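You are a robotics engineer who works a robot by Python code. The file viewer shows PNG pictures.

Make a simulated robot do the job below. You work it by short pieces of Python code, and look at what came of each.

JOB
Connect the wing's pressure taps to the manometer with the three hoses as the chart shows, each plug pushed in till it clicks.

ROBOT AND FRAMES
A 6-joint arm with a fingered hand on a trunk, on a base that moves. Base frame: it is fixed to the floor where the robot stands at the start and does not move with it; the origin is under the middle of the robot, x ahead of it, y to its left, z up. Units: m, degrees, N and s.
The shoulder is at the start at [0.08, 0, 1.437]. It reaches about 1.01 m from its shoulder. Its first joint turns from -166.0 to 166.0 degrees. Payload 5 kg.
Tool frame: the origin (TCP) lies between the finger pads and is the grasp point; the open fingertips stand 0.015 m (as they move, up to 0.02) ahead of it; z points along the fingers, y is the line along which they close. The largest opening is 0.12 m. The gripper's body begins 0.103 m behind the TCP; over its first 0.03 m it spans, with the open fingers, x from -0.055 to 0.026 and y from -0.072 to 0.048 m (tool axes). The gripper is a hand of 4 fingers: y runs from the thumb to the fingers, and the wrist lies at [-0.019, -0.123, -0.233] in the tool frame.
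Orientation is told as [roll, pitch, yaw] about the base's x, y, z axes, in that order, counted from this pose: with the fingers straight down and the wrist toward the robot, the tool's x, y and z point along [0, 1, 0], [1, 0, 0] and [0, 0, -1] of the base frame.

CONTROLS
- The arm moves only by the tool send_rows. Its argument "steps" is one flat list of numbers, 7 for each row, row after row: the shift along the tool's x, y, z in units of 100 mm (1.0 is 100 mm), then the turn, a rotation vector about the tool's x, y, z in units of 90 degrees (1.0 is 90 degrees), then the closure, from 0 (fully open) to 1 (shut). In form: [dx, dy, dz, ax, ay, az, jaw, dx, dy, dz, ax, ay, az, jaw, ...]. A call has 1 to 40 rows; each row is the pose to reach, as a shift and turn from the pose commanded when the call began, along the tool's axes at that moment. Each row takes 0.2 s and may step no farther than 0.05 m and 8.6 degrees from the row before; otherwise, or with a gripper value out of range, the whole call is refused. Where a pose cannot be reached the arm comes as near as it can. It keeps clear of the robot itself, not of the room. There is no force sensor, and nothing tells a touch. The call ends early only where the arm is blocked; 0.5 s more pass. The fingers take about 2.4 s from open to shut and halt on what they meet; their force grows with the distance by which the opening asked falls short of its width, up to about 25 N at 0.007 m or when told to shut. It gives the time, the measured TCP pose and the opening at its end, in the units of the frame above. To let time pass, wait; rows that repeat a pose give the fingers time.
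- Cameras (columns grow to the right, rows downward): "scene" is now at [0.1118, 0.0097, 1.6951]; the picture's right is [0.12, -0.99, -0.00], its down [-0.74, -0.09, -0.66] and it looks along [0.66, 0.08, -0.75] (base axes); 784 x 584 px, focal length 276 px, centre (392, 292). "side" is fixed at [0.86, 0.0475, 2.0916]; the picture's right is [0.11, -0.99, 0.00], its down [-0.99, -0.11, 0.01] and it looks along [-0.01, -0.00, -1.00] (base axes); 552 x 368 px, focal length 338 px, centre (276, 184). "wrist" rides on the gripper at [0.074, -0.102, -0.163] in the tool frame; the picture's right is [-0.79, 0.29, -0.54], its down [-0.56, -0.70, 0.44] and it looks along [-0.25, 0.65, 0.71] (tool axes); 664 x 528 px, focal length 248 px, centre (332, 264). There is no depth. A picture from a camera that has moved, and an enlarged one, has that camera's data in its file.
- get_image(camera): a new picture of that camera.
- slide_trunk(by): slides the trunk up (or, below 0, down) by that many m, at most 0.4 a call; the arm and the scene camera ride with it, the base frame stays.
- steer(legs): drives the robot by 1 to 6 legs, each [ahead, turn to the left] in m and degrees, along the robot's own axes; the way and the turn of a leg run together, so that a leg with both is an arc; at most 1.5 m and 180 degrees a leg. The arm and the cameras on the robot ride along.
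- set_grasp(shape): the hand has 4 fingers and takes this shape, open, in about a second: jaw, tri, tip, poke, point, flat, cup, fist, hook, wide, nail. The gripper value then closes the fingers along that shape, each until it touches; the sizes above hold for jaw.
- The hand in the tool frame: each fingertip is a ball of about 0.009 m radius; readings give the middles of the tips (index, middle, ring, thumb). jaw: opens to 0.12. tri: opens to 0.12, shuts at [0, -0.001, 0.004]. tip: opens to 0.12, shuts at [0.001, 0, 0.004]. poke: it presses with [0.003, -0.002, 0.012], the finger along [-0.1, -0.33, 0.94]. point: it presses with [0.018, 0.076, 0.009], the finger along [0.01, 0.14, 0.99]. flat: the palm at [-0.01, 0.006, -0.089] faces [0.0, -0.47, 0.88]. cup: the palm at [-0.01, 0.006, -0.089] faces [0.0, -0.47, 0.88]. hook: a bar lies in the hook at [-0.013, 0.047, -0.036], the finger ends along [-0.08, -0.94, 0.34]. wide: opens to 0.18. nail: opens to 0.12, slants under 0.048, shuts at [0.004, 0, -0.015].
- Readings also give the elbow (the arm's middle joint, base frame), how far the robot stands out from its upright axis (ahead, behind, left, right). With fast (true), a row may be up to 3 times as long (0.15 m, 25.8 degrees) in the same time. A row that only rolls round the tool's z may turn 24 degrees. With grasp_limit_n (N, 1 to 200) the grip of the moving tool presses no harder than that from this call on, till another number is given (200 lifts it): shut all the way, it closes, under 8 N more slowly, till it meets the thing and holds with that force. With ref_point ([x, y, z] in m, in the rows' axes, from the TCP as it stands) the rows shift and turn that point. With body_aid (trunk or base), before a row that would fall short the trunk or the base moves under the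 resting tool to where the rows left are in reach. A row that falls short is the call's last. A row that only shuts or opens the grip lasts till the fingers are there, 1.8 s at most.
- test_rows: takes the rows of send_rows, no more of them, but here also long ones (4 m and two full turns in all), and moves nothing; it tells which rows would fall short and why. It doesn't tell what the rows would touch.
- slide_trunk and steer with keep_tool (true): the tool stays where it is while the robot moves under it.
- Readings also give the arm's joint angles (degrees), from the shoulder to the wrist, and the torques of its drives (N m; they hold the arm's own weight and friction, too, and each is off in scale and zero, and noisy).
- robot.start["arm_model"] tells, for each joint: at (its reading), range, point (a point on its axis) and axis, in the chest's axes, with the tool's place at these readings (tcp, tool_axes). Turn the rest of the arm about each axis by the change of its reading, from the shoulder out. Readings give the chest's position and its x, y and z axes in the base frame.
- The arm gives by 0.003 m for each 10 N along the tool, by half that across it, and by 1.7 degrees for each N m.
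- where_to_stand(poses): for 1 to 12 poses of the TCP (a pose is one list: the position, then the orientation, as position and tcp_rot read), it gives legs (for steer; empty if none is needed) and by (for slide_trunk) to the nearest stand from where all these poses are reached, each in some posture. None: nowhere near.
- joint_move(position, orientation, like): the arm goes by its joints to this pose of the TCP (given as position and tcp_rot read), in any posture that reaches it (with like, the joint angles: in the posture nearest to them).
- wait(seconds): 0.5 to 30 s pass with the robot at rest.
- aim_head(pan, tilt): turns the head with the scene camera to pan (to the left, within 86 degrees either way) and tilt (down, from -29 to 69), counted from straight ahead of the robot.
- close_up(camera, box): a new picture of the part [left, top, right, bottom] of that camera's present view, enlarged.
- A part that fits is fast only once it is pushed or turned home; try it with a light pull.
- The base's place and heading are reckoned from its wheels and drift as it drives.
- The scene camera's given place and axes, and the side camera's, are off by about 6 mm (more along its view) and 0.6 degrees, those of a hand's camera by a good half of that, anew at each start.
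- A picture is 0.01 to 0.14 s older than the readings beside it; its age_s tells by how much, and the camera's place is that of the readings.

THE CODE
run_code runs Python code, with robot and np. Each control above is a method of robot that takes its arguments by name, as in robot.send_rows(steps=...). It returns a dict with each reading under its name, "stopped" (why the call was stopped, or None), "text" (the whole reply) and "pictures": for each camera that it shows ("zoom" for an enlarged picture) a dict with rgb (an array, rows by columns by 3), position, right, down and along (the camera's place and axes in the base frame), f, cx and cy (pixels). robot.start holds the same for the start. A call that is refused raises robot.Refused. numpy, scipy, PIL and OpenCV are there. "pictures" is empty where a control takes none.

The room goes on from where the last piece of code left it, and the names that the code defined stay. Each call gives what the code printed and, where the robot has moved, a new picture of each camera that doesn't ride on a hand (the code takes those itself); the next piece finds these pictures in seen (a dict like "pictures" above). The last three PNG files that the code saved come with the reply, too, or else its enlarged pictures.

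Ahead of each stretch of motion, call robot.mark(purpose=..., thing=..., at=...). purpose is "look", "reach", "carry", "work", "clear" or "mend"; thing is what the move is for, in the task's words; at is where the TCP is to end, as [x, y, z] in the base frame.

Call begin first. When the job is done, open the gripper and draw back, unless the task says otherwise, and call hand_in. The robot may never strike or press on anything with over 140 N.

Request:
begin()

```text
The code runs in /workdir/runs/start0.
t: 0.0
position: [0.4783, -0.3566, 1.1148]
tcp_rot: [0.0, 0.1, 0.0]
finger_gap: 0.1194
shape: jaw
fingertips: [[0.0073, 0.0683, 0.0038], [-0.0147, 0.0693, 0.0049], [-0.0366, 0.0688, 0.0003], [-0.0001, -0.069, 0.0015]]
joint angles: [53.8, 28.8, 0.0, 114.2, 32.4, -115.1, -32.5]
joint torques: [1.85, 23.78, -0.54, 4.45, 0.81, 1.59, 0.6]
elbow: [0.2141, -0.1854, 1.0995]
trunk travel left (down, up): [-0.717, 0.123]
robot x, y, heading: [0.002, 0.0009, -0.2]
stands out: [0.569, 0.296, 0.338, 0.431]
chest position: [-0.0004, -0.0002, 1.4371]
chest axes: [[1.0, 0.0, -0.0001], [0.0, 1.0, 0.0001], [0.0001, -0.0001, 1.0]]
head pan, tilt: [7.0, 48.5]
at 0 s; pictures: scene, side
```

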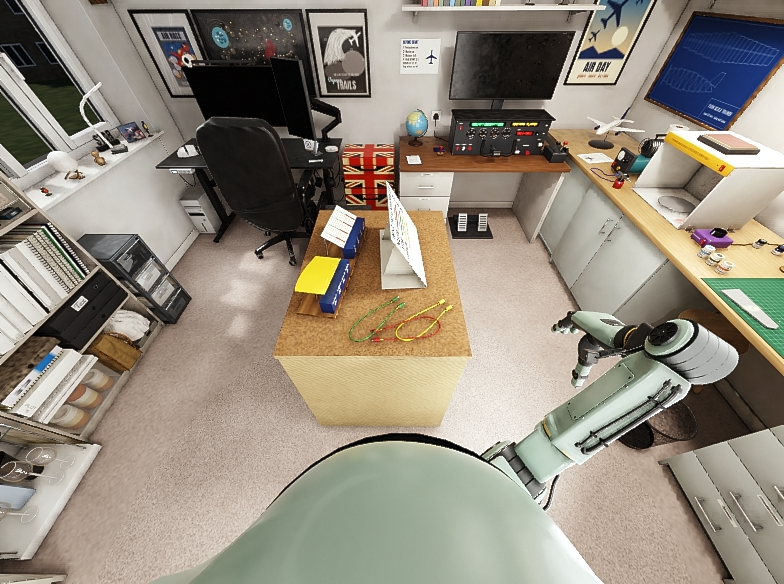

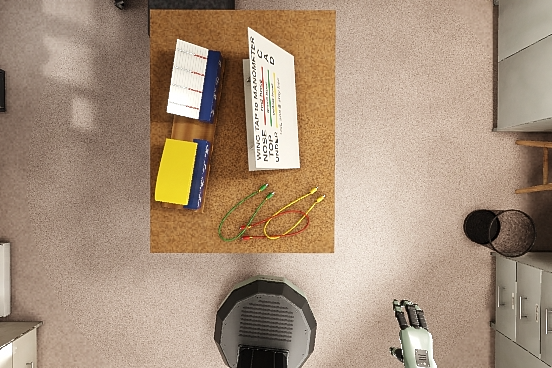

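```python
from PIL import Image
import json
def save(p,name):
    Image.fromarray(p['rgb']).save(name)
print(robot.start.keys())
print(robot.start['arm_model'])
for k,p in robot.start['pictures'].items():
    print(k,{a:b for a,b in p.items() if a!='rgb'})
r=robot.close_up(camera='side',box=[230,20,320,180]); save(r['pictures']['zoom'],'a.png'); 
print({a:b for a,b in r['pictures']['zoom'].items() if a!='rgb'}, r['pictures']['zoom']['rgb'].shape)
r=robot.close_up(camera='side',box=[145,30,245,220]); save(r['pictures']['zoom'],'b.png')
r=robot.close_up(camera='side',box=[210,170,335,255]); save(r['pictures']['zoom'],'c.png')
```

```text
dict_keys(['stopped', 'text', 't', 'position', 'tcp_rot', 'finger_gap', 'shape', 'fingertips', 'joint angles', 'joint torques', 'elbow', 'trunk travel left (down, up)', 'robot x, y, heading', 'stands out', 'chest position', 'chest axes', 'head pan, tilt', 'pictures', 'arm_model'])
{'at': [53.84, 28.75, 0.0, 114.24, 32.43, -115.09, -32.46], 'range': [[-164.0, 164.0], [-66.0, 124.0], [0.0, 0.0], [2.0, 147.0], [-164.0, 164.0], [-115.0, 115.0], [-172.0, 172.0]], 'point': [[0.0799, 0.0002, 0.1051], [0.0799, 0.0002, 0.0001], [0.1146, -0.0473, -0.107], [0.2155, -0.1854, -0.3382], [0.2724, -0.2632, -0.2746], [0.3544, -0.3754, -0.09], [0.3966, -0.3755, -0.1459]], 'axis': [[0.0001, -0.0001, -1.0], [-0.8073, -0.5901, 0.0], [0.0, 0.0, 0.0], [-0.8073, -0.5901, 0.0], [0.3551, -0.4859, 0.7986], [-0.4287, -0.8438, -0.3227], [0.6018, -0.0003, -0.7986]], 'slides': [False, False, False, False, False, False, False], 'tcp': [0.4774, -0.3561, -0.323], 'tool_axes': [[0.0001, 1.0, -0.0003], [1.0, -0.0001, 0.0], [0.0, -0.0003, -1.0]]}
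scene {'position': array([0.1118, 0.0097, 1.6951]), 'right': array([ 1.215e-01, -9.926e-01, -1.000e-04]), 'down': array([-0.7429, -0.0909, -0.6632]), 'along': array([ 0.6582,  0.0807, -0.7485]), 'f': 276.2, 'cx': 392.0, 'cy': 292.0, 'age_s': 0.029}
wrist {'position': array([ 0.3755, -0.2837,  1.2782]), 'right': array([ 0.2888, -0.7894,  0.5417]), 'down': array([-0.7012, -0.5596, -0.4417]), 'along': array([ 0.6518, -0.2523, -0.7152]), 'f': 247.7, 'cx': 332.0, 'cy': 264.0, 'age_s': 0.039}
side {'position': array([0.86  , 0.0475, 2.0916]), 'right': array([ 1.119e-01, -9.937e-01,  4.000e-04]), 'down': array([-0.9937, -0.1119,  0.0053]), 'along': array([-0.0052, -0.001 , -1.    ]), 'f': 337.5, 'cx': 276.0, 'cy': 184.0, 'age_s': 0.046}
{'position': array([0.86  , 0.0475, 2.0916]), 'right': array([ 1.119e-01, -9.937e-01,  4.000e-04]), 'down': array([-0.9937, -0.1119,  0.0053]), 'along': array([-0.0052, -0.001 , -1.    ]), 'f': 776.3, 'cx': 278.3, 'cy': 377.2, 'age_s': 0.046} (368, 552, 3)
at 0 s; pictures: a.png, b.png, c.png
```

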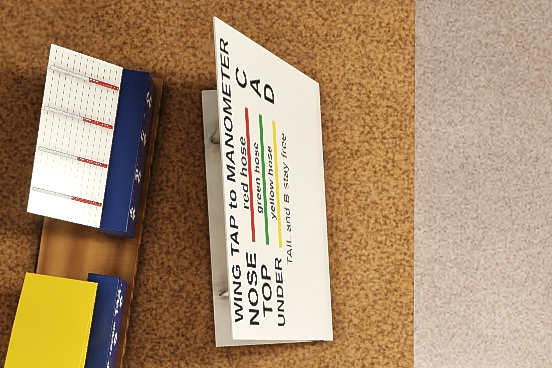

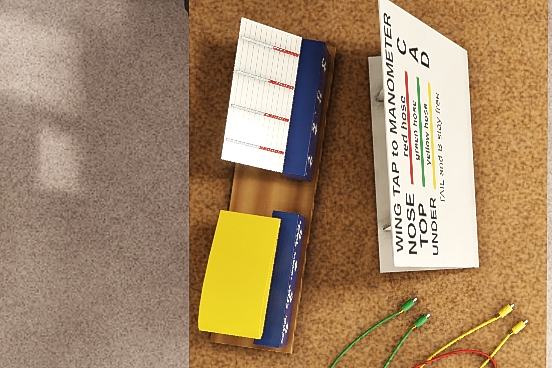

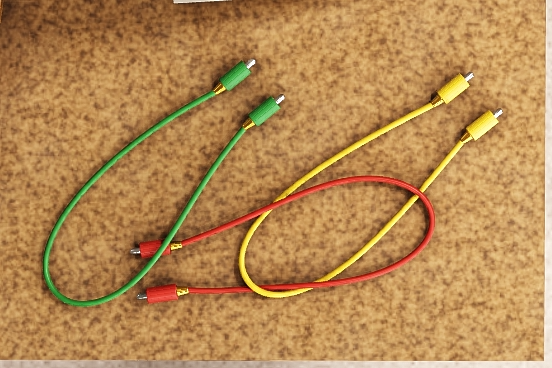

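```python
Z={}
def cu(cam,box,name):
    r=robot.close_up(camera=cam,box=box); p=r['pictures']['zoom']; Z[name]=p; save(p,name+'.png'); return p
cu('scene',[290,245,370,325],'s_wing')
cu('scene',[305,195,385,270],'s_man')
cu('scene',[340,285,465,355],'s_hose')
```

```text
at 0 s; pictures: s_wing.png, s_man.png, s_hose.png
```

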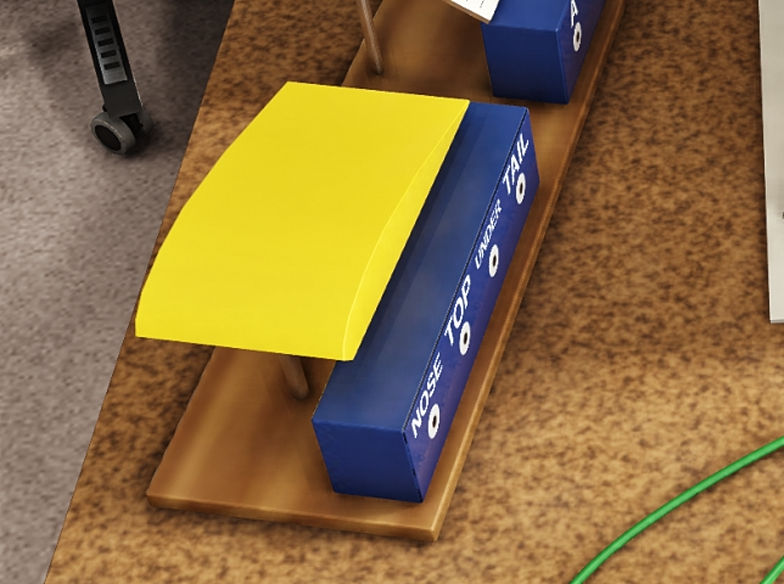

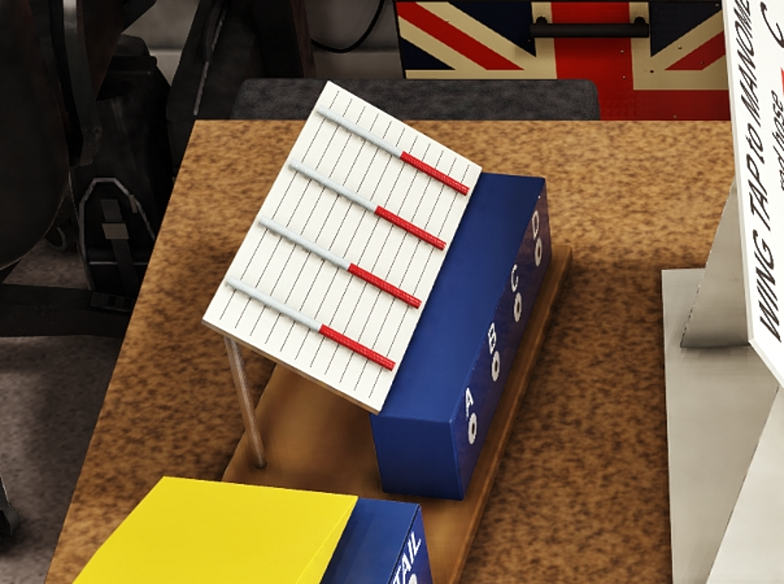

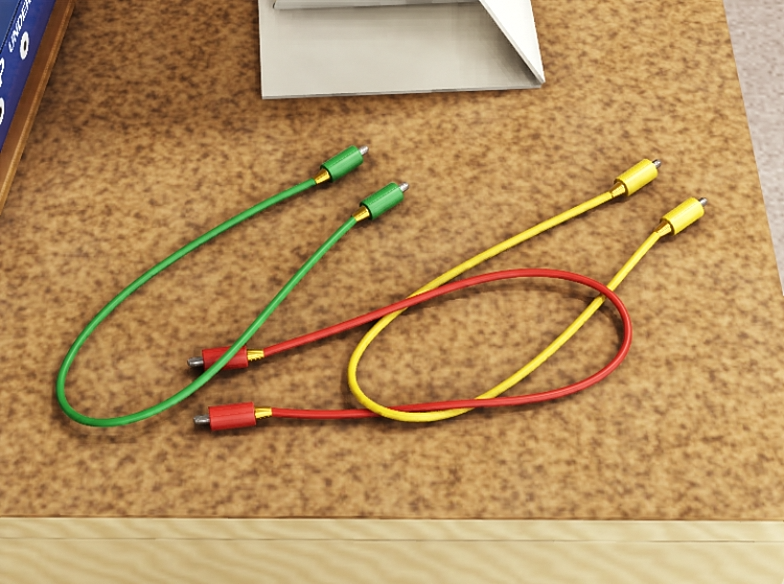

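```python
cu('side',[145,130,235,220],'t_wing')
cu('side',[150,35,240,130],'t_man')
cu('side',[210,175,335,255],'t_hose')
```

```text
at 0 s; pictures: t_wing.png, t_man.png, t_hose.png
```

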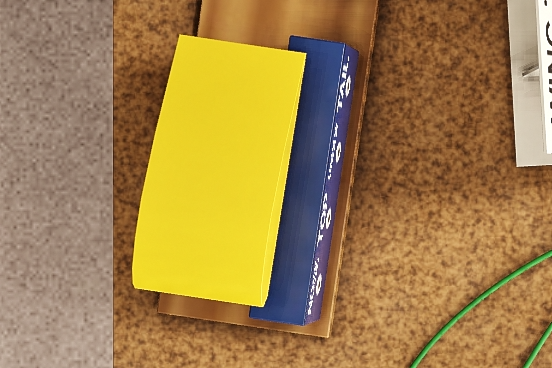

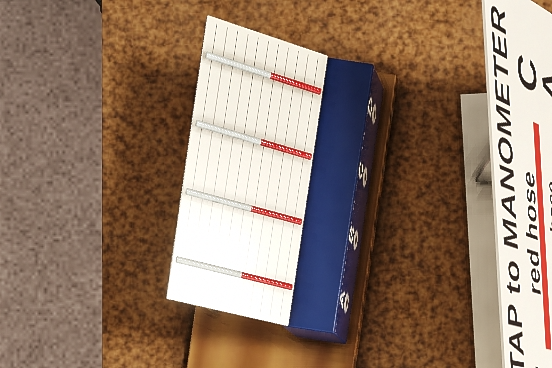

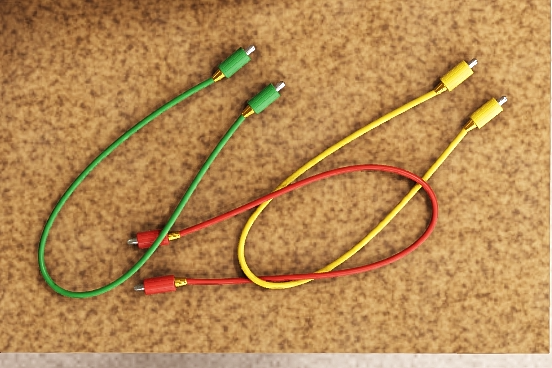

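```python
np.set_printoptions(precision=4,suppress=True,linewidth=150)
def ray(p,u,v):
    d=p['along']+p['right']*(u-p['cx'])/p['f']+p['down']*(v-p['cy'])/p['f']
    return p['position'],d/np.linalg.norm(d)
def tri(*rs):
    A=np.zeros((3,3));b=np.zeros(3)
    for o,d in rs:
        M=np.eye(3)-np.outer(d,d);A+=M;b+=M@o
    x=np.linalg.solve(A,b)
    return x,[round(float(np.linalg.norm(np.cross(x-o,d))),4) for o,d in rs]
def onz(p,u,v,z):
    o,d=ray(p,u,v);return o+d*(z-o[2])/d[2]
def proj(p,x):
    d=np.array(x)-p['position'];z=d@p['along']
    return np.array([p['cx']+p['f']*(d@p['right'])/z,p['cy']+p['f']*(d@p['down'])/z])
S=robot.start['pictures']
for n,(a,ua),(b,ub) in [
 ('NOSE',('s_wing',(434,420)),('t_wing',(318,286))),
 ('TOP',('s_wing',(465,338)),('t_wing',(328,218))),
 ('UNDER',('s_wing',(494,260)),('t_wing',(339,152))),
 ('TAIL',('s_wing',(521,188)),('t_wing',(349,84))),
 ('A',('s_man',(473,429)),('t_man',(346,303))),
 ('B',('s_man',(495,366)),('t_man',(355,240))),
 ('C',('s_man',(517,306)),('t_man',(364,177))),
 ('D',('s_man',(538,251)),('t_man',(374,112))),
 ('boardNR',('s_wing',(434,528)),('t_wing',(328,337))),
 ('boardNL',('s_wing',(148,494)),('t_wing',(158,313))),
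 ('blockNRtop',('s_wing',(402,431)),('t_wing',(304,324))),
 ('blockFRtop',('s_wing',(527,108)),('t_wing',(344,44))),
 ('wingNR',('s_wing',(350,360)),('t_wing',(264,306))),
 ('wingFR',('s_wing',(469,100)),('t_wing',(305,53))),
 ('g1',('s_hose',(342,163)),('t_hose',(235,62))),
 ('g2',('s_hose',(382,199)),('t_hose',(264,98))),
 ('y1',('s_hose',(637,176)),('t_hose',(457,75))),
 ('y2',('s_hose',(683,215)),('t_hose',(486,113))),
 ('r1',('s_hose',(225,358)),('t_hose',(153,239))),
 ('r2',('s_hose',(232,416)),('t_hose',(159,286))),
 ]:
    print(n,*tri(ray(Z[a],*ua),ray(Z[b],*ub)))
for n,ua,ub in [('tNL',(275,355),(150,252)),('tNR',(471,355),(334,252)),('tFR',(442,211),(335,10)),('tFL',(320,211),(150,10)),
  ('chartTopN',(411,272),(254,167)),('chartTopF',(387,182),(248,27)),('chartBotN',(426,286),(300,168)),('chartbaseNL',(382,288),(248,170))]:
    print(n,*tri(ray(S['scene'],*ua),ray(S['side'],*ub)))
```

```text
NOSE [0.7651 0.3129 0.8597] [0.0015, 0.0015]
TOP [0.8263 0.3114 0.8577] [0.0013, 0.0013]
UNDER [0.8859 0.3085 0.8591] [0.0007, 0.0007]
TAIL [0.9473 0.3068 0.8577] [0.0005, 0.0005]
A [1.0843 0.302  0.8605] [0.001, 0.001]
B [1.1438 0.3003 0.8614] [0.0006, 0.0006]
C [1.203  0.2981 0.863 ] [0.0006, 0.0006]
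D [1.2652 0.2963 0.8611] [0.0003, 0.0003]
boardNR [0.7173 0.3054 0.8283] [0.0016, 0.0016]
boardNL [0.7215 0.4638 0.8272] [0.0006, 0.0006]
blockNRtop [0.7329 0.3158 0.8892] [0.0006, 0.0006]
blockFRtop [0.9788 0.3068 0.8933] [0.0012, 0.0012]
wingNR [0.7482 0.3423 0.9239] [0.0017, 0.0017]
wingFR [0.966  0.3364 0.9077] [0.0008, 0.0008]
g1 [0.8356 0.0902 0.8274] [0.0022, 0.0022]
g2 [0.8081 0.0618 0.8282] [0.0028, 0.0028]
y1 [ 0.8456 -0.0994  0.8299] [0.0037, 0.0037]
y2 [ 0.8163 -0.1279  0.8305] [0.0042, 0.0042]
r1 [0.6783 0.1425 0.8248] [0.0025, 0.0025]
r2 [0.6391 0.1326 0.8247] [0.0029, 0.0029]
tNL [0.5435 0.4895 0.8063] [0.0048, 0.0048]
tNR [ 0.6221 -0.2045  0.8176] [0.0041, 0.0041]
tFR [ 1.5271 -0.1025  0.8218] [0.0018, 0.0018]
tFL [1.4519 0.5911 0.816 ] [0.0004, 0.0004]
chartTopN [0.9013 0.0791 0.9328] [0.0488, 0.0488]
chartTopF [1.3093 0.1804 1.0858] [0.001, 0.001]
chartBotN [ 0.9228 -0.0365  0.8313] [0.0003, 0.0003]
chartbaseNL [0.8942 0.1525 0.8252] [0.0039, 0.0039]
at 0 s; pictures: none, as the robot has not moved
```

```python
cu('scene',[385,305,445,350],'s_cross')
cu('scene',[340,175,470,295],'s_chart')
cu('scene',[545,290,755,410],'s_hand')
```

```text
at 0 s; pictures: s_cross.png, s_chart.png, s_hand.png
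```

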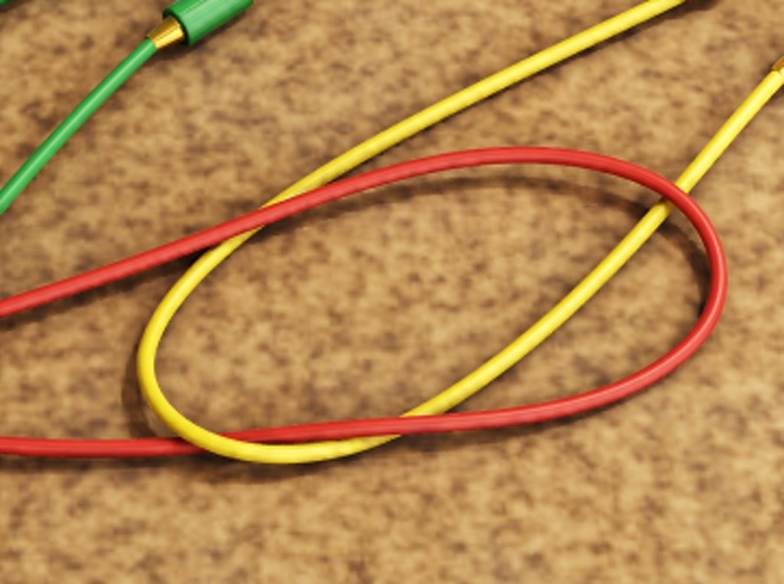

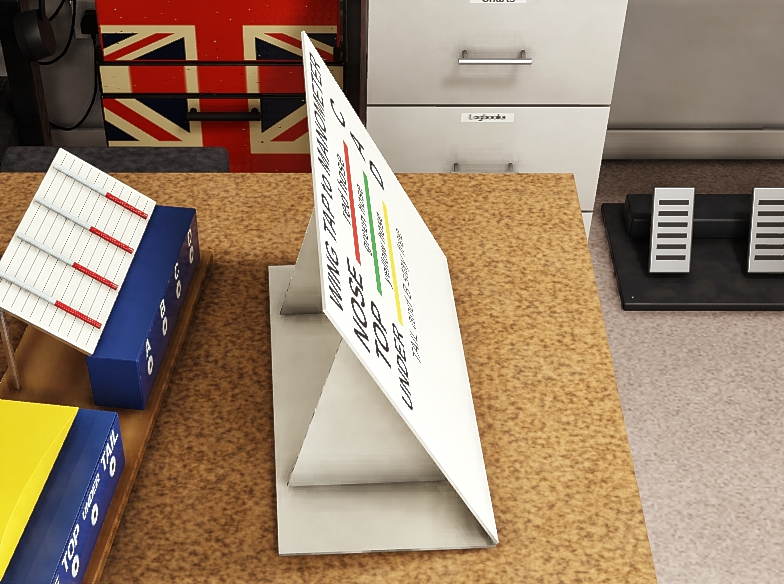

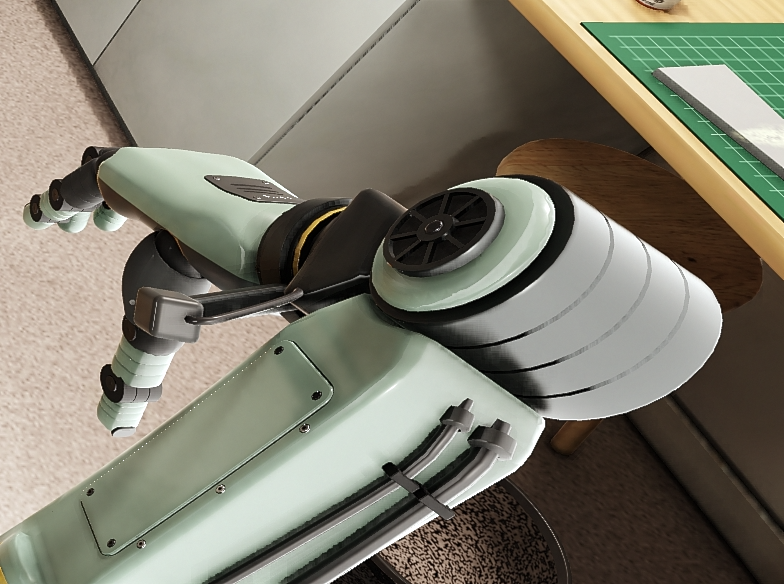

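```python
cu('side',[360,285,480,368],'t_hand')
r=robot.get_image(camera='wrist'); Z['w0']=r['pictures']['wrist']; save(Z['w0'],'w0.png')
cu('side',[225,120,317,181],'t_chart')
```

```text
at 0 s; pictures: t_hand.png, w0.png, t_chart.png
```

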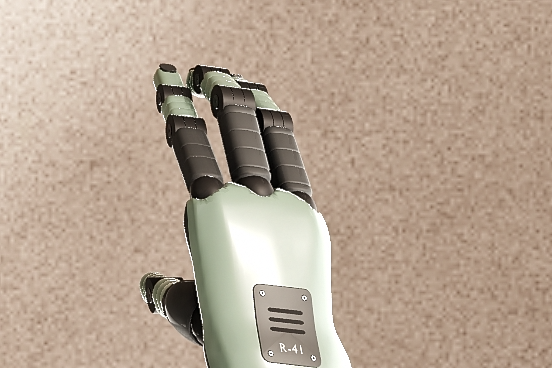

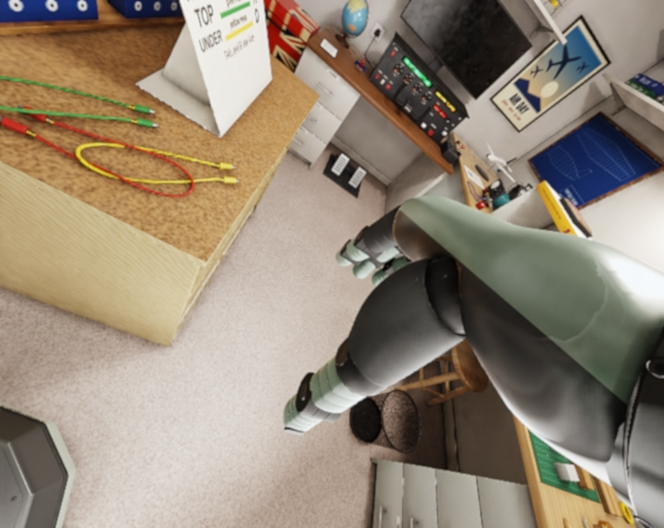

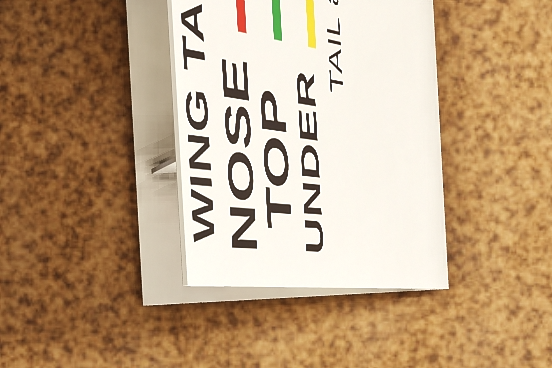

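```python
for n,(a,ua),(b,ub) in [
 ('chartTopN',('s_chart',(323,312)),('t_chart',(184,286))),
 ('chartBotN',('s_chart',(497,543)),('t_chart',(448,289))),
 ('baseNL',('s_chart',(279,554)),('t_chart',(143,305))),
 ('strutfoot',('s_chart',(289,485)),('t_chart',(152,172))),
 ('manTL_far',('s_man',(328,81)),('t_man',(208,15))),
 ('manTL_near',('s_man',(203,319)),('t_man',(167,298))),
 ('manBR_far',('s_man',(482,166)),('t_man',(328,57))),
 ('manBR_near',('s_man',(378,412)),('t_man',(290,325))),
 ('manblock NR',('s_man',(450,421)),('t_man',(334,331))),
 ('manblock FR',('s_man',(545,178)),('t_man',(373,64))),
 ('wingNL',('s_wing',(136,335)),('t_wing',(134,288))),
 ('wingFL',('s_wing',(289,82)),('t_wing',(180,35))),
 ]:
    print(n,*tri(ray(Z[a],*ua),ray(Z[b],*ub)))
print('baseFL',onz(Z['s_chart'],268,266,0.822),'strut2',onz(Z['s_chart'],281,314,0.822))
print('floor front',onz(S['scene'],319,425,0),onz(S['scene'],446,425,0))
cu('wrist',[0,0,170,130],'w0_a')
cu('wrist',[110,85,260,200],'w0_b')
```

```text
chartTopN [0.8969 0.1112 1.0851] [0.0011, 0.0011]
chartBotN [ 0.9229 -0.0373  0.8279] [0.0022, 0.0022]
baseNL [0.892  0.1513 0.8222] [0.002, 0.002]
strutfoot [0.9751 0.1545 0.8249] [0.0023, 0.0023]
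manTL_far [1.3024 0.4315 0.9526] [0.0008, 0.0008]
manTL_near [1.0546 0.4401 0.9507] [0.0004, 0.0004]
manBR_far [1.2967 0.3357 0.9015] [0.0003, 0.0003]
manBR_near [1.0521 0.3455 0.8951] [0.0011, 0.0011]
manblock NR [1.0516 0.3042 0.8931] [0.0, 0.0]
manblock FR [1.2972 0.2951 0.8954] [0.0003, 0.0003]
wingNL [0.7508 0.4544 0.9245] [0.0004, 0.0004]
wingFL [0.9693 0.4453 0.9071] [0.0003, 0.0003]
baseFL [1.3081 0.2227 0.822 ] strut2 [1.227  0.1965 0.822 ]
floor front [0.5378 0.4848 0.    ] [ 0.6265 -0.2397  0.    ]
at 0 s; pictures: w0_a.png, w0_b.png
```

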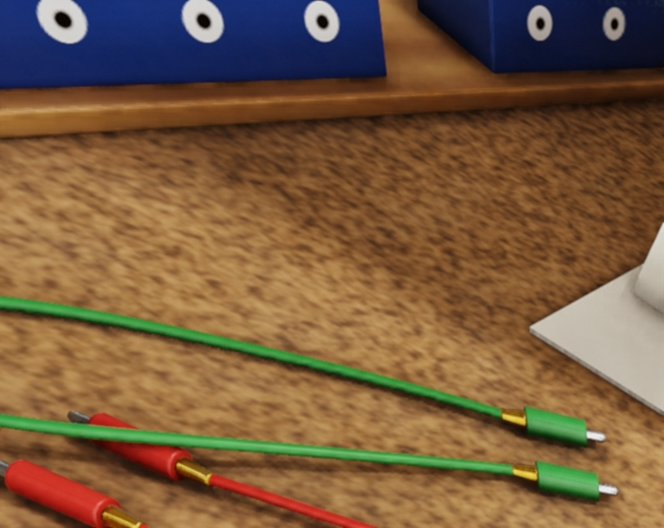

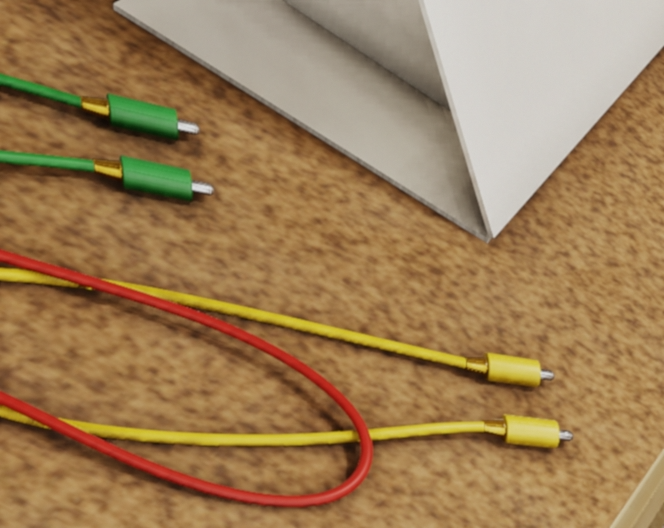

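```python
cu('side',[195,240,335,368],'t_base')
cu('wrist',[0,390,170,528],'w0_base')
print(robot.where_to_stand(poses=[[1.265,0.275,0.862,0,-20,-2],[0.816,-0.128,0.825,0,0,-134],[0.64,0.133,0.825,0,0,13]]))
```

```text
{'stopped': None, 'text': 'legs: None\nby: None', 'legs': None, 'by': None, 'pictures': {}}
at 0 s; pictures: scene, side, t_base.png, w0_base.png
```

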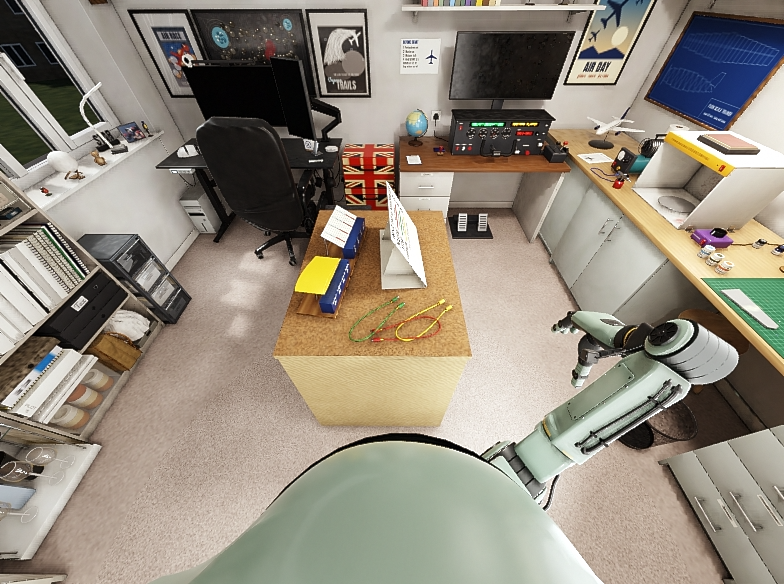

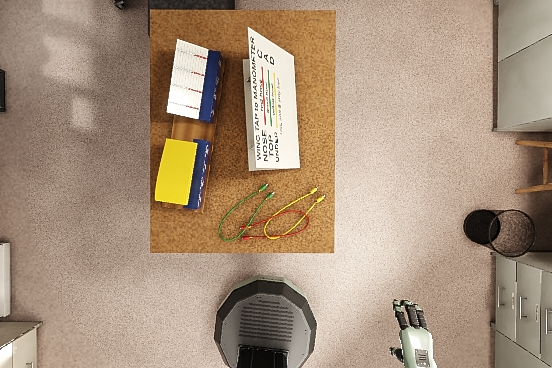

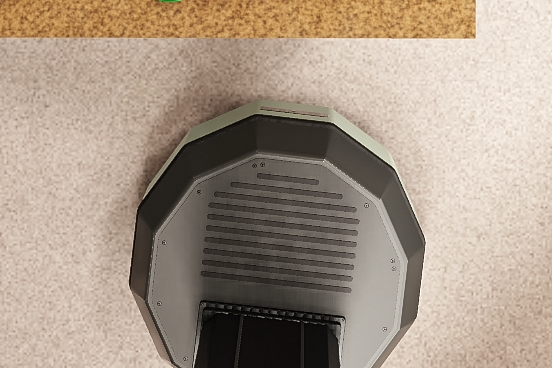

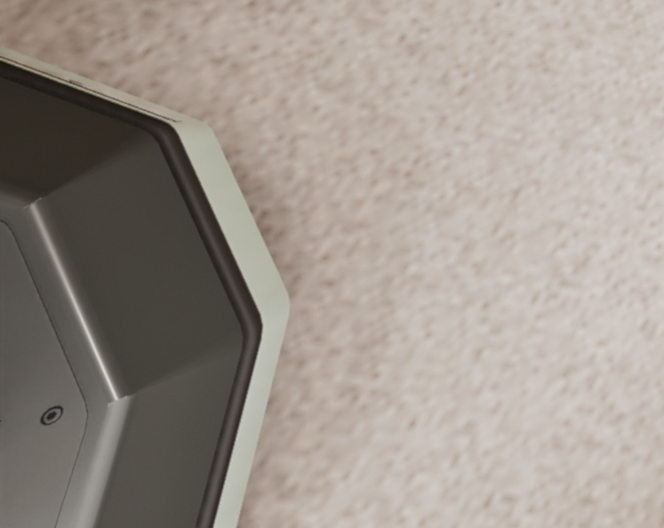

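```python
print(tri(ray(Z['t_base'],333,123),ray(Z['w0_base'],170,126)))
print(tri(ray(Z['t_base'],394,171),ray(Z['w0_base'],258,325)))
print(tri(ray(Z['t_base'],333,108),ray(Z['w0_base'],206,123)))
from scipy.spatial.transform import Rotation as Rot
from scipy.optimize import least_squares
AM=robot.start['arm_model']
R0=np.array([[0,1,0],[1,0,0],[0,0,-1.]]).T
def rpy2R(r): return Rot.from_euler('xyz',r,degrees=True).as_matrix()@R0
def R2rpy(R): return Rot.from_matrix(R@R0.T).as_euler('xyz',degrees=True)
def Rax(a,deg):
    a=np.array(a,float); return Rot.from_rotvec(a/np.linalg.norm(a)*np.radians(deg)).as_matrix()
JI=[0,1,3,4,5,6]
def fk(q):
    R=np.eye(3);t=np.zeros(3);pts=[];axs=[]
    for k,i in enumerate(JI):
        p=np.array(AM['point'][i]);a=np.array(AM['axis'][i])
        pts.append(R@p+t);axs.append(R@a)
        Ri=Rax(a,q[k]-AM['at'][i]); t=t+R@(p-Ri@p); R=R@Ri
    return R@np.array(AM['tcp'])+t, R@np.array(AM['tool_axes']).T, pts, axs
LO=np.array([AM['range'][i][0] for i in JI]);HI=np.array([AM['range'][i][1] for i in JI])
def ik(p,R,chest,head,q0):
    Rc=Rax([0,0,1],head); pl=Rc.T@(np.array(p)-chest); Rl=Rc.T@R
    def f(q):
        a,b,_,_=fk(q); return np.r_[(a-pl),0.2*Rot.from_matrix(b@Rl.T).as_rotvec()]
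    s=least_squares(f,np.clip(q0,LO+.01,HI-.01),bounds=(LO,HI),x_scale=50)
    return s.x,np.linalg.norm(s.fun)
q=np.array([AM['at'][i] for i in JI])
for j4 in [2,5,10,15,20,30]:
    qq=q.copy();qq[2]=j4;a,b,pts,ax=fk(qq);print(j4,np.linalg.norm(pts[4]-pts[1]))
a,b,pts,ax=fk(q);print([b.T@(x-a) for x in pts[4:]], b.T@ax[5])
```

```text
(array([ 0.2824, -0.0691,  0.128 ]), [0.0015, 0.0015])
(array([ 0.2   , -0.2045,  0.1252]), [0.0005, 0.0005])
(array([ 0.2843, -0.0705,  0.03  ]), [0.0029, 0.0029])
2 0.7482621428562825
5 0.7496928459325661
10 0.7509443760801039
15 0.7507778126876222
20 0.7491934803978257
30 0.7417866216357759
[array([-0.0194, -0.123 , -0.233 ]), array([-0.0195, -0.0808, -0.1771])] [-0.      0.6018  0.7986]
at 0 s; pictures: none, as the robot has not moved
```

```python
robot.mark(purpose='reach',thing='green hose plug',at=[0.8356,0.09,0.83])
r=robot.set_grasp(shape='tip'); print(r['text'])
cu('scene',[545,290,675,400],'s_hand2')
cu('side',[360,285,480,368],'t_hand2')
r=robot.get_image(camera='wrist'); Z['w1']=r['pictures']['wrist']; save(Z['w1'],'w1.png')
```

```text
t: 0.9
position: [0.4782, -0.3566, 1.115]
tcp_rot: [0.0, 0.1, 0.0]
finger_gap: 0.116
shape: tip
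fingertips: [[0.0006, 0.0638, 0.0051], [-0.0122, -0.0038, -0.0502], [-0.0325, -0.0078, -0.0632], [0.0001, -0.0704, 0.0016]]
joint angles: [53.8, 28.7, 0.0, 114.3, 32.4, -115.1, -32.4]
joint torques: [1.45, 23.26, -0.94, 4.06, 0.8, 1.6, 0.53]
elbow: [0.2187, -0.1883, 1.0972]
trunk travel left (down, up): [-0.717, 0.123]
robot x, y, heading: [0.002, 0.0009, -0.2]
stands out: [0.553, 0.296, 0.338, 0.431]
chest position: [-0.0005, -0.0002, 1.4371]
chest axes: [[1.0, 0.0, 0.0], [0.0, 1.0, 0.0001], [0.0, -0.0001, 1.0]]
head pan, tilt: [7.0, 48.5]
at 1 s; pictures: scene, side, s_hand2.png, t_hand2.png, w1.png
```

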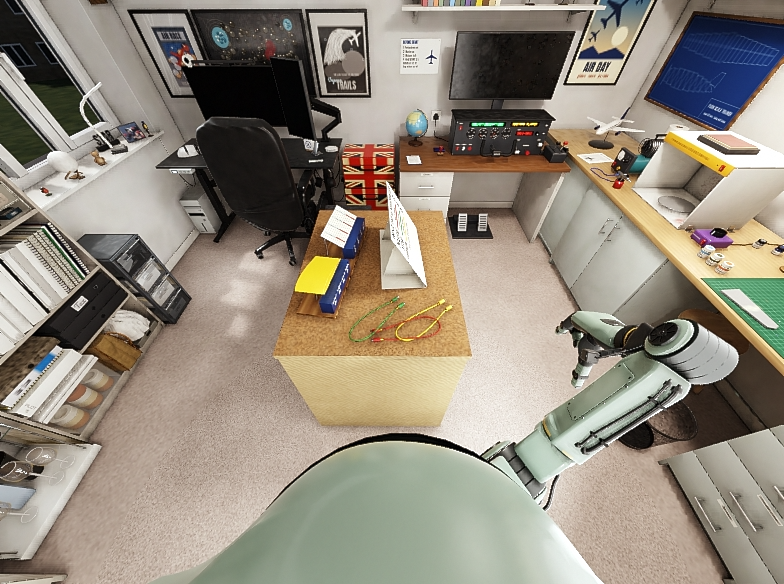

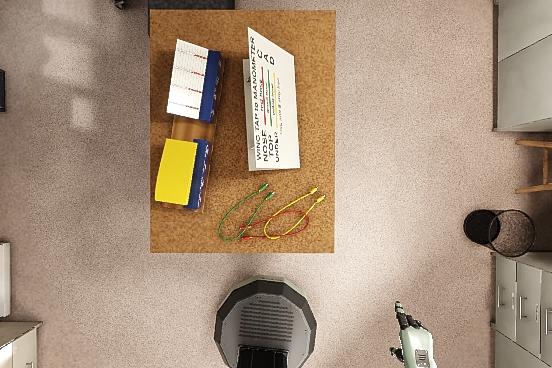

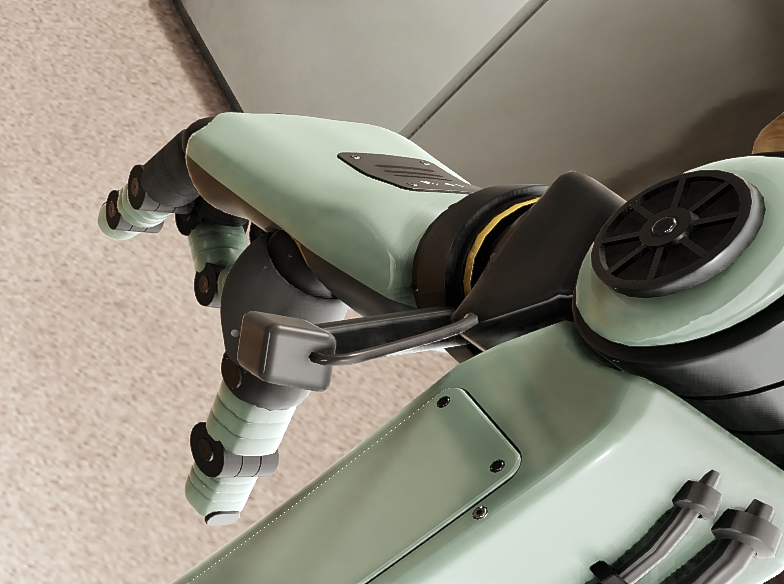

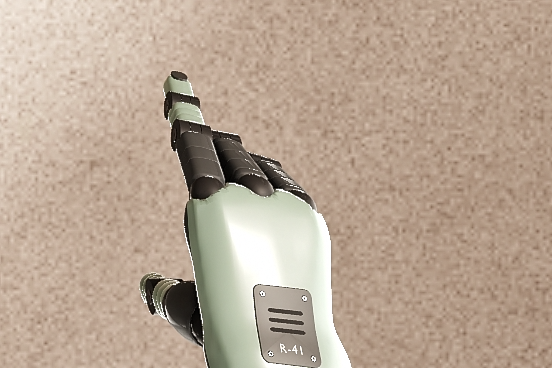

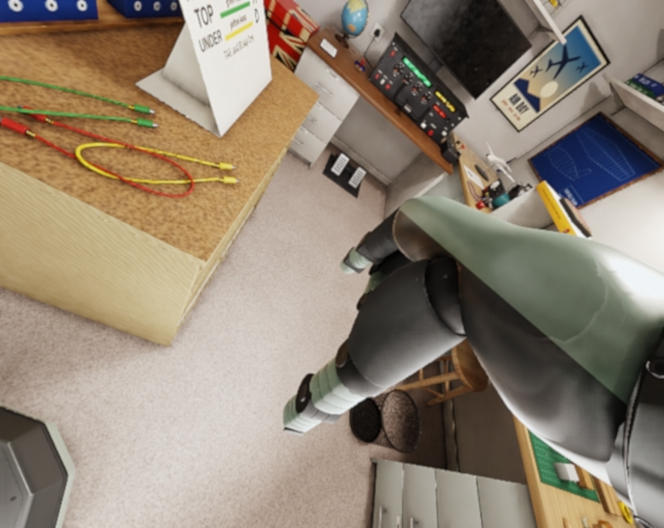

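```python
def quad_pts(a,b,c,d,n=40,m=30):
    a,b,c,d=map(np.array,(a,b,c,d));u=np.linspace(0,1,n)[:,None,None];v=np.linspace(0,1,m)[None,:,None]
    return ((a*(1-u)+b*u)*(1-v)+(d*(1-u)+c*u)*v).reshape(-1,3)
from scipy.spatial import cKDTree
OB={}
OB['chart']=np.vstack([quad_pts([.897,.112,1.087],[1.309,.181,1.087],[1.335,.032,.825],[.922,-.037,.825],80,60),
   quad_pts([.975,.155,.82],[.978,.085,1.04],[.978,.085,1.04],[1.0,0.0,.82],40,30),
   quad_pts([1.227,.197,.82],[1.232,.127,1.04],[1.232,.127,1.04],[1.252,0.04,.82],40,30)])
OB['wing']=quad_pts([.748,.342,.93],[.966,.336,.915],[.969,.445,.915],[.751,.454,.93])
OB['man']=quad_pts([1.052,.3455,.9],[1.297,.336,.902],[1.302,.4315,.957],[1.055,.44,.956])
OB['blocks']=np.vstack([quad_pts([.733,.315,.892],[.979,.307,.893],[.98,.357,.893],[.735,.365,.892],60,12),quad_pts([1.052,.304,.893],[1.297,.295,.895],[1.298,.345,.895],[1.053,.354,.893],60,12)])
TREE={k:cKDTree(v) for k,v in OB.items()}
def seg(a,b,r,n=6): return [(np.array(a)*(1-t)+np.array(b)*t,r) for t in np.linspace(0,1,n)]
HAND=seg([0,-.022,.002],[0,-.045,-.05],.012)+seg([0,-.045,-.06],[0.003,-.045,-.11],.026)+seg([0,.022,.002],[.004,.05,-.04],.012)+seg([.004,.05,-.04],[.012,.035,-.085],.013)\
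  +seg([-.015,.03,-.03],[-.04,.03,-.04],.013,3)+seg([-.042,.025,-.09],[.01,.03,-.09],.02,4)+seg([-.017,0,-.11],[-.019,-.06,-.155],.044)+seg([-.019,-.06,-.155],[-.019,-.123,-.233],.042)\
  +[(np.array([.074,-.102,-.163]),.022)]+seg([.074,-.108,-.175],[0,-.09,-.19],.012)
def spheres(p,R,q=None,chest=None,head=0):
    sp=[(p+R@c,r,'hand%d'%i) for i,(c,r) in enumerate(HAND)]
    w=p+R@np.array([-.0194,-.123,-.233])
    if q is None: sp.append((w,.07,'wrist')); return sp
    a,b,pts,ax=fk(q);Rc=Rax([0,0,1],head);pts=[chest+Rc@x for x in pts];ax=[Rc@x for x in ax]
    sp+=[(c,r,'wrist') for c,r in seg(w-ax[4]*.03,w+ax[4]*.03,.055,3)]
    sp+=[(c,r,'fore') for c,r in seg(pts[2],w,.06,12)]+[(c,r,'upper') for c,r in seg(pts[1],pts[2],.07,10)]
    return sp
def clear(p,R,q=None,chest=None,head=0):
    sp=spheres(np.array(p),R,q,chest,head);C=np.array([s[0] for s in sp]);rr=np.array([s[1] for s in sp]);o={}
    for k,t in TREE.items():
        d=t.query(C)[0]-rr;i=d.argmin();o[k]=(round(float(d[i]),3),sp[i][2])
    return o
def Rplug(heading,lean=0,pitch=0):
    # tool x toward the plug's tip; lean>0: wrist leans toward the hose; pitch>0: fingers point toward tool y
    Rb=rpy2R([0,0,heading-90])
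    return Rb@Rax([1,0,0],-pitch)@Rax([0,1,0],lean)
R=Rplug(90,20,20);print(R)
for nm,p,h in [('g1',[.834,.092,.83],-44),('g2',[.806,.064,.83],-42),('y1',[.844,-.097,.83],-45),('y2',[.814,-.126,.83],-44)]:
    for lean in [0,10,15,20,25,30,35]:
        print(nm,lean,clear(p,Rplug(h,lean)))
for nm,p in [('A',[1.084,.268,.861]),('C',[1.203,.264,.861]),('D',[1.265,.262,.861])]:
  for lean in [0,10,15,20,25]:
    for pitch in [0,20,35]:
        print(nm,lean,pitch,clear(p,Rplug(88,lean,pitch)))
```

```text
0.196, 'wrist'), 'blocks': (0.092, 'wrist')}
g1 25 {'chart': (0.063, 'hand43'), 'wing': (0.064, 'wrist'), 'man': (0.197, 'wrist'), 'blocks': (0.079, 'wrist')}
g1 30 {'chart': (0.074, 'hand43'), 'wing': (0.048, 'wrist'), 'man': (0.199, 'wrist'), 'blocks': (0.065, 'wrist')}
g1 35 {'chart': (0.086, 'hand43'), 'wing': (0.031, 'wrist'), 'man': (0.201, 'wrist'), 'blocks': (0.051, 'wrist')}
g2 0 {'chart': (-0.005, 'wrist'), 'wing': (0.151, 'wrist'), 'man': (0.229, 'wrist'), 'blocks': (0.152, 'wrist')}
g2 10 {'chart': (0.017, 'hand43'), 'wing': (0.126, 'wrist'), 'man': (0.23, 'wrist'), 'blocks': (0.131, 'wrist')}
g2 15 {'chart': (0.025, 'hand43'), 'wing': (0.112, 'wrist'), 'man': (0.231, 'wrist'), 'blocks': (0.119, 'wrist')}
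g2 20 {'chart': (0.036, 'hand43'), 'wing': (0.097, 'wrist'), 'man': (0.233, 'wrist'), 'blocks': (0.106, 'wrist')}
g2 25 {'chart': (0.048, 'hand43'), 'wing': (0.081, 'wrist'), 'man': (0.235, 'wrist'), 'blocks': (0.092, 'wrist')}
g2 30 {'chart': (0.061, 'hand43'), 'wing': (0.065, 'wrist'), 'man': (0.237, 'wrist'), 'blocks': (0.077, 'wrist')}
g2 35 {'chart': (0.076, 'hand43'), 'wing': (0.048, 'wrist'), 'man': (0.239, 'wrist'), 'blocks': (0.061, 'wrist')}
y1 0 {'chart': (0.013, 'wrist'), 'wing': (0.294, 'wrist'), 'man': (0.332, 'wrist'), 'blocks': (0.279, 'wrist')}
y1 10 {'chart': (-0.014, 'wrist'), 'wing': (0.265, 'wrist'), 'man': (0.316, 'wrist'), 'blocks': (0.252, 'wrist')}
y1 15 {'chart': (-0.022, 'wrist'), 'wing': (0.25, 'wrist'), 'man': (0.309, 'wrist'), 'blocks': (0.238, 'wrist')}
y1 20 {'chart': (-0.023, 'wrist'), 'wing': (0.234, 'wrist'), 'man': (0.302, 'wrist'), 'blocks': (0.223, 'wrist')}
y1 25 {'chart': (-0.016, 'wrist'), 'wing': (0.219, 'wrist'), 'man': (0.296, 'wrist'), 'blocks': (0.207, 'wrist')}
y1 30 {'chart': (-0.004, 'wrist'), 'wing': (0.204, 'wrist'), 'man': (0.29, 'wrist'), 'blocks': (0.192, 'wrist')}
y1 35 {'chart': (0.011, 'wrist'), 'wing': (0.189, 'wrist'), 'man': (0.285, 'wrist'), 'blocks': (0.176, 'wrist')}
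y2 0 {'chart': (0.038, 'wrist'), 'wing': (0.319, 'wrist'), 'man': (0.367, 'wrist'), 'blocks': (0.305, 'wrist')}
y2 10 {'chart': (0.022, 'wrist'), 'wing': (0.291, 'wrist'), 'man': (0.353, 'wrist'), 'blocks': (0.278, 'wrist')}
y2 15 {'chart': (0.018, 'wrist'), 'wing': (0.276, 'wrist'), 'man': (0.347, 'wrist'), 'blocks': (0.263, 'wrist')}
y2 20 {'chart': (0.019, 'wrist'), 'wing': (0.261, 'wrist'), 'man': (0.341, 'wrist'), 'blocks': (0.249, 'wrist')}
y2 25 {'chart': (0.024, 'wrist'), 'wing': (0.246, 'wrist'), 'man': (0.336, 'wrist'), 'blocks': (0.234, 'wrist')}
y2 30 {'chart': (0.032, 'wrist'), 'wing': (0.231, 'wrist'), 'man': (0.331, 'wrist'), 'blocks': (0.218, 'wrist')}
y2 35 {'chart': (0.042, 'wrist'), 'wing': (0.217, 'wrist'), 'man': (0.327, 'wrist'), 'blocks': (0.203, 'wrist')}
A 0 0 {'chart': (0.059, 'wrist'), 'wing': (0.073, 'hand6'), 'man': (0.054, 'hand6'), 'blocks': (0.019, 'hand18')}
A 0 20 {'chart': (0.081, 'wrist'), 'wing': (0.04, 'hand43'), 'man': (0.055, 'hand6'), 'blocks': (0.02, 'hand15')}
A 0 35 {'chart': (0.09, 'hand34'), 'wing': (-0.005, 'hand43'), 'man': (0.06, 'hand6'), 'blocks': (0.015, 'hand9')}
A 10 0 {'chart': (0.019, 'wrist'), 'wing': (0.08, 'hand6'), 'man': (0.064, 'hand6'), 'blocks': (0.025, 'hand16')}
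A 10 20 {'chart': (0.047, 'wrist'), 'wing': (0.052, 'hand43'), 'man': (0.065, 'hand6'), 'blocks': (0.024, 'hand14')}
A 10 35 {'chart': (0.066, 'hand35'), 'wing': (0.009, 'hand43'), 'man': (0.066, 'hand14'), 'blocks': (0.024, 'hand14')}
A 15 0 {'chart': (0.0, 'wrist'), 'wing': (0.083, 'hand6'), 'man': (0.068, 'hand6'), 'blocks': (0.028, 'hand15')}
A 15 20 {'chart': (0.033, 'wrist'), 'wing': (0.06, 'hand43'), 'man': (0.068, 'hand14'), 'blocks': (0.026, 'hand14')}
A 15 35 {'chart': (0.053, 'hand35'), 'wing': (0.022, 'hand43'), 'man': (0.067, 'hand14'), 'blocks': (0.025, 'hand14')}
A 20 0 {'chart': (-0.017, 'wrist'), 'wing': (0.087, 'hand6'), 'man': (0.071, 'hand15'), 'blocks': (0.03, 'hand15')}
A 20 20 {'chart': (0.02, 'wrist'), 'wing': (0.069, 'hand43'), 'man': (0.069, 'hand14'), 'blocks': (0.027, 'hand14')}
A 20 35 {'chart': (0.04, 'hand35'), 'wing': (0.035, 'hand43'), 'man': (0.068, 'hand13'), 'blocks': (0.026, 'hand13')}
A 25 0 {'chart': (-0.029, 'wrist'), 'wing': (0.091, 'hand6'), 'man': (0.073, 'hand14'), 'blocks': (0.032, 'hand14')}
A 25 20 {'chart': (0.009, 'wrist'), 'wing': (0.079, 'hand43'), 'man': (0.07, 'hand13'), 'blocks': (0.028, 'hand14')}
A 25 35 {'chart': (0.027, 'hand36'), 'wing': (0.05, 'hand43'), 'man': (0.068, 'hand13'), 'blocks': (0.027, 'hand13')}
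C 0 0 {'chart': (0.035, 'wrist'), 'wing': (0.153, 'hand43'), 'man': (0.052, 'hand6'), 'blocks': (0.018, 'hand6')}
C 0 20 {'chart': (0.041, 'hand26'), 'wing': (0.085, 'wrist'), 'man': (0.047, 'hand43'), 'blocks': (0.01, 'hand6')}
C 0 35 {'chart': (0.046, 'hand26'), 'wing': (0.036, 'wrist'), 'man': (0.018, 'hand43'), 'blocks': (0.008, 'hand7')}
C 10 0 {'chart': (-0.004, 'wrist'), 'wing': (0.161, 'hand43'), 'man': (0.062, 'hand6'), 'blocks': (0.025, 'hand16')}
C 10 20 {'chart': (0.027, 'wrist'), 'wing': (0.092, 'hand43'), 'man': (0.06, 'hand6'), 'blocks': (0.02, 'hand6')}
C 10 35 {'chart': (0.032, 'wrist'), 'wing': (0.044, 'hand43'), 'man': (0.04, 'hand43'), 'blocks': (0.02, 'hand6')}
C 15 0 {'chart': (-0.023, 'wrist'), 'wing': (0.165, 'hand43'), 'man': (0.067, 'hand6'), 'blocks': (0.027, 'hand15')}
C 15 20 {'chart': (0.013, 'wrist'), 'wing': (0.096, 'hand43'), 'man': (0.065, 'hand6'), 'blocks': (0.024, 'hand6')}
C 15 35 {'chart': (0.012, 'wrist'), 'wing': (0.05, 'hand43'), 'man': (0.051, 'hand43'), 'blocks': (0.025, 'hand14')}
C 20 0 {'chart': (-0.039, 'wrist'), 'wing': (0.17, 'hand43'), 'man': (0.071, 'hand15'), 'blocks': (0.03, 'hand15')}
C 20 20 {'chart': (-0.0, 'wrist'), 'wing': (0.103, 'hand43'), 'man': (0.069, 'hand14'), 'blocks': (0.027, 'hand14')}
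C 20 35 {'chart': (-0.008, 'wrist'), 'wing': (0.059, 'hand43'), 'man': (0.063, 'hand43'), 'blocks': (0.026, 'hand13')}
C 25 0 {'chart': (-0.05, 'wrist'), 'wing': (0.175, 'hand43'), 'man': (0.073, 'hand14'), 'blocks': (0.032, 'hand15')}
C 25 20 {'chart': (-0.012, 'wrist'), 'wing': (0.11, 'hand43'), 'man': (0.07, 'hand13'), 'blocks': (0.028, 'hand14')}
C 25 35 {'chart': (-0.028, 'wrist'), 'wing': (0.069, 'hand43'), 'man': (0.068, 'hand13'), 'blocks': (0.026, 'hand13')}
D 0 0 {'chart': (0.023, 'wrist'), 'wing': (0.196, 'wrist'), 'man': (0.052, 'hand6'), 'blocks': (0.017, 'hand6')}
D 0 20 {'chart': (0.047, 'hand31'), 'wing': (0.112, 'wrist'), 'man': (0.047, 'hand43'), 'blocks': (0.009, 'hand6')}
D 0 35 {'chart': (0.042, 'hand27'), 'wing': (0.056, 'wrist'), 'man': (0.01, 'hand43'), 'blocks': (0.008, 'hand7')}
D 10 0 {'chart': (-0.017, 'wrist'), 'wing': (0.207, 'wrist'), 'man': (0.062, 'hand6'), 'blocks': (0.026, 'hand6')}
D 10 20 {'chart': (0.016, 'wrist'), 'wing': (0.131, 'wrist'), 'man': (0.06, 'hand6'), 'blocks': (0.019, 'hand6')}
D 10 35 {'chart': (0.026, 'hand27'), 'wing': (0.084, 'wrist'), 'man': (0.032, 'hand43'), 'blocks': (0.02, 'hand7')}
D 15 0 {'chart': (-0.035, 'wrist'), 'wing': (0.212, 'wrist'), 'man': (0.067, 'hand6'), 'blocks': (0.028, 'hand15')}
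D 15 20 {'chart': (0.002, 'wrist'), 'wing': (0.142, 'wrist'), 'man': (0.065, 'hand6'), 'blocks': (0.024, 'hand6')}
D 15 35 {'chart': (0.019, 'hand27'), 'wing': (0.1, 'wrist'), 'man': (0.044, 'hand43'), 'blocks': (0.025, 'hand14')}
D 20 0 {'chart': (-0.049, 'wrist'), 'wing': (0.218, 'wrist'), 'man': (0.071, 'hand14'), 'blocks': (0.03, 'hand15')}
D 20 20 {'chart': (-0.011, 'wrist'), 'wing': (0.15, 'hand43'), 'man': (0.068, 'hand14'), 'blocks': (0.027, 'hand14')}
D 20 35 {'chart': (0.01, 'hand31'), 'wing': (0.108, 'hand43'), 'man': (0.057, 'hand43'), 'blocks': (0.026, 'hand14')}
D 25 0 {'chart': (-0.06, 'wrist'), 'wing': (0.222, 'hand43'), 'man': (0.072, 'hand14'), 'blocks': (0.032, 'hand14')}
D 25 20 {'chart': (-0.022, 'wrist'), 'wing': (0.155, 'hand43'), 'man': (0.069, 'hand13'), 'blocks': (0.028, 'hand14')}
D 25 35 {'chart': (0.001, 'hand31'), 'wing': (0.115, 'hand43'), 'man': (0.068, 'hand13'), 'blocks': (0.026, 'hand13')}
at 1 s; pictures: none, as the robot has not moved
```

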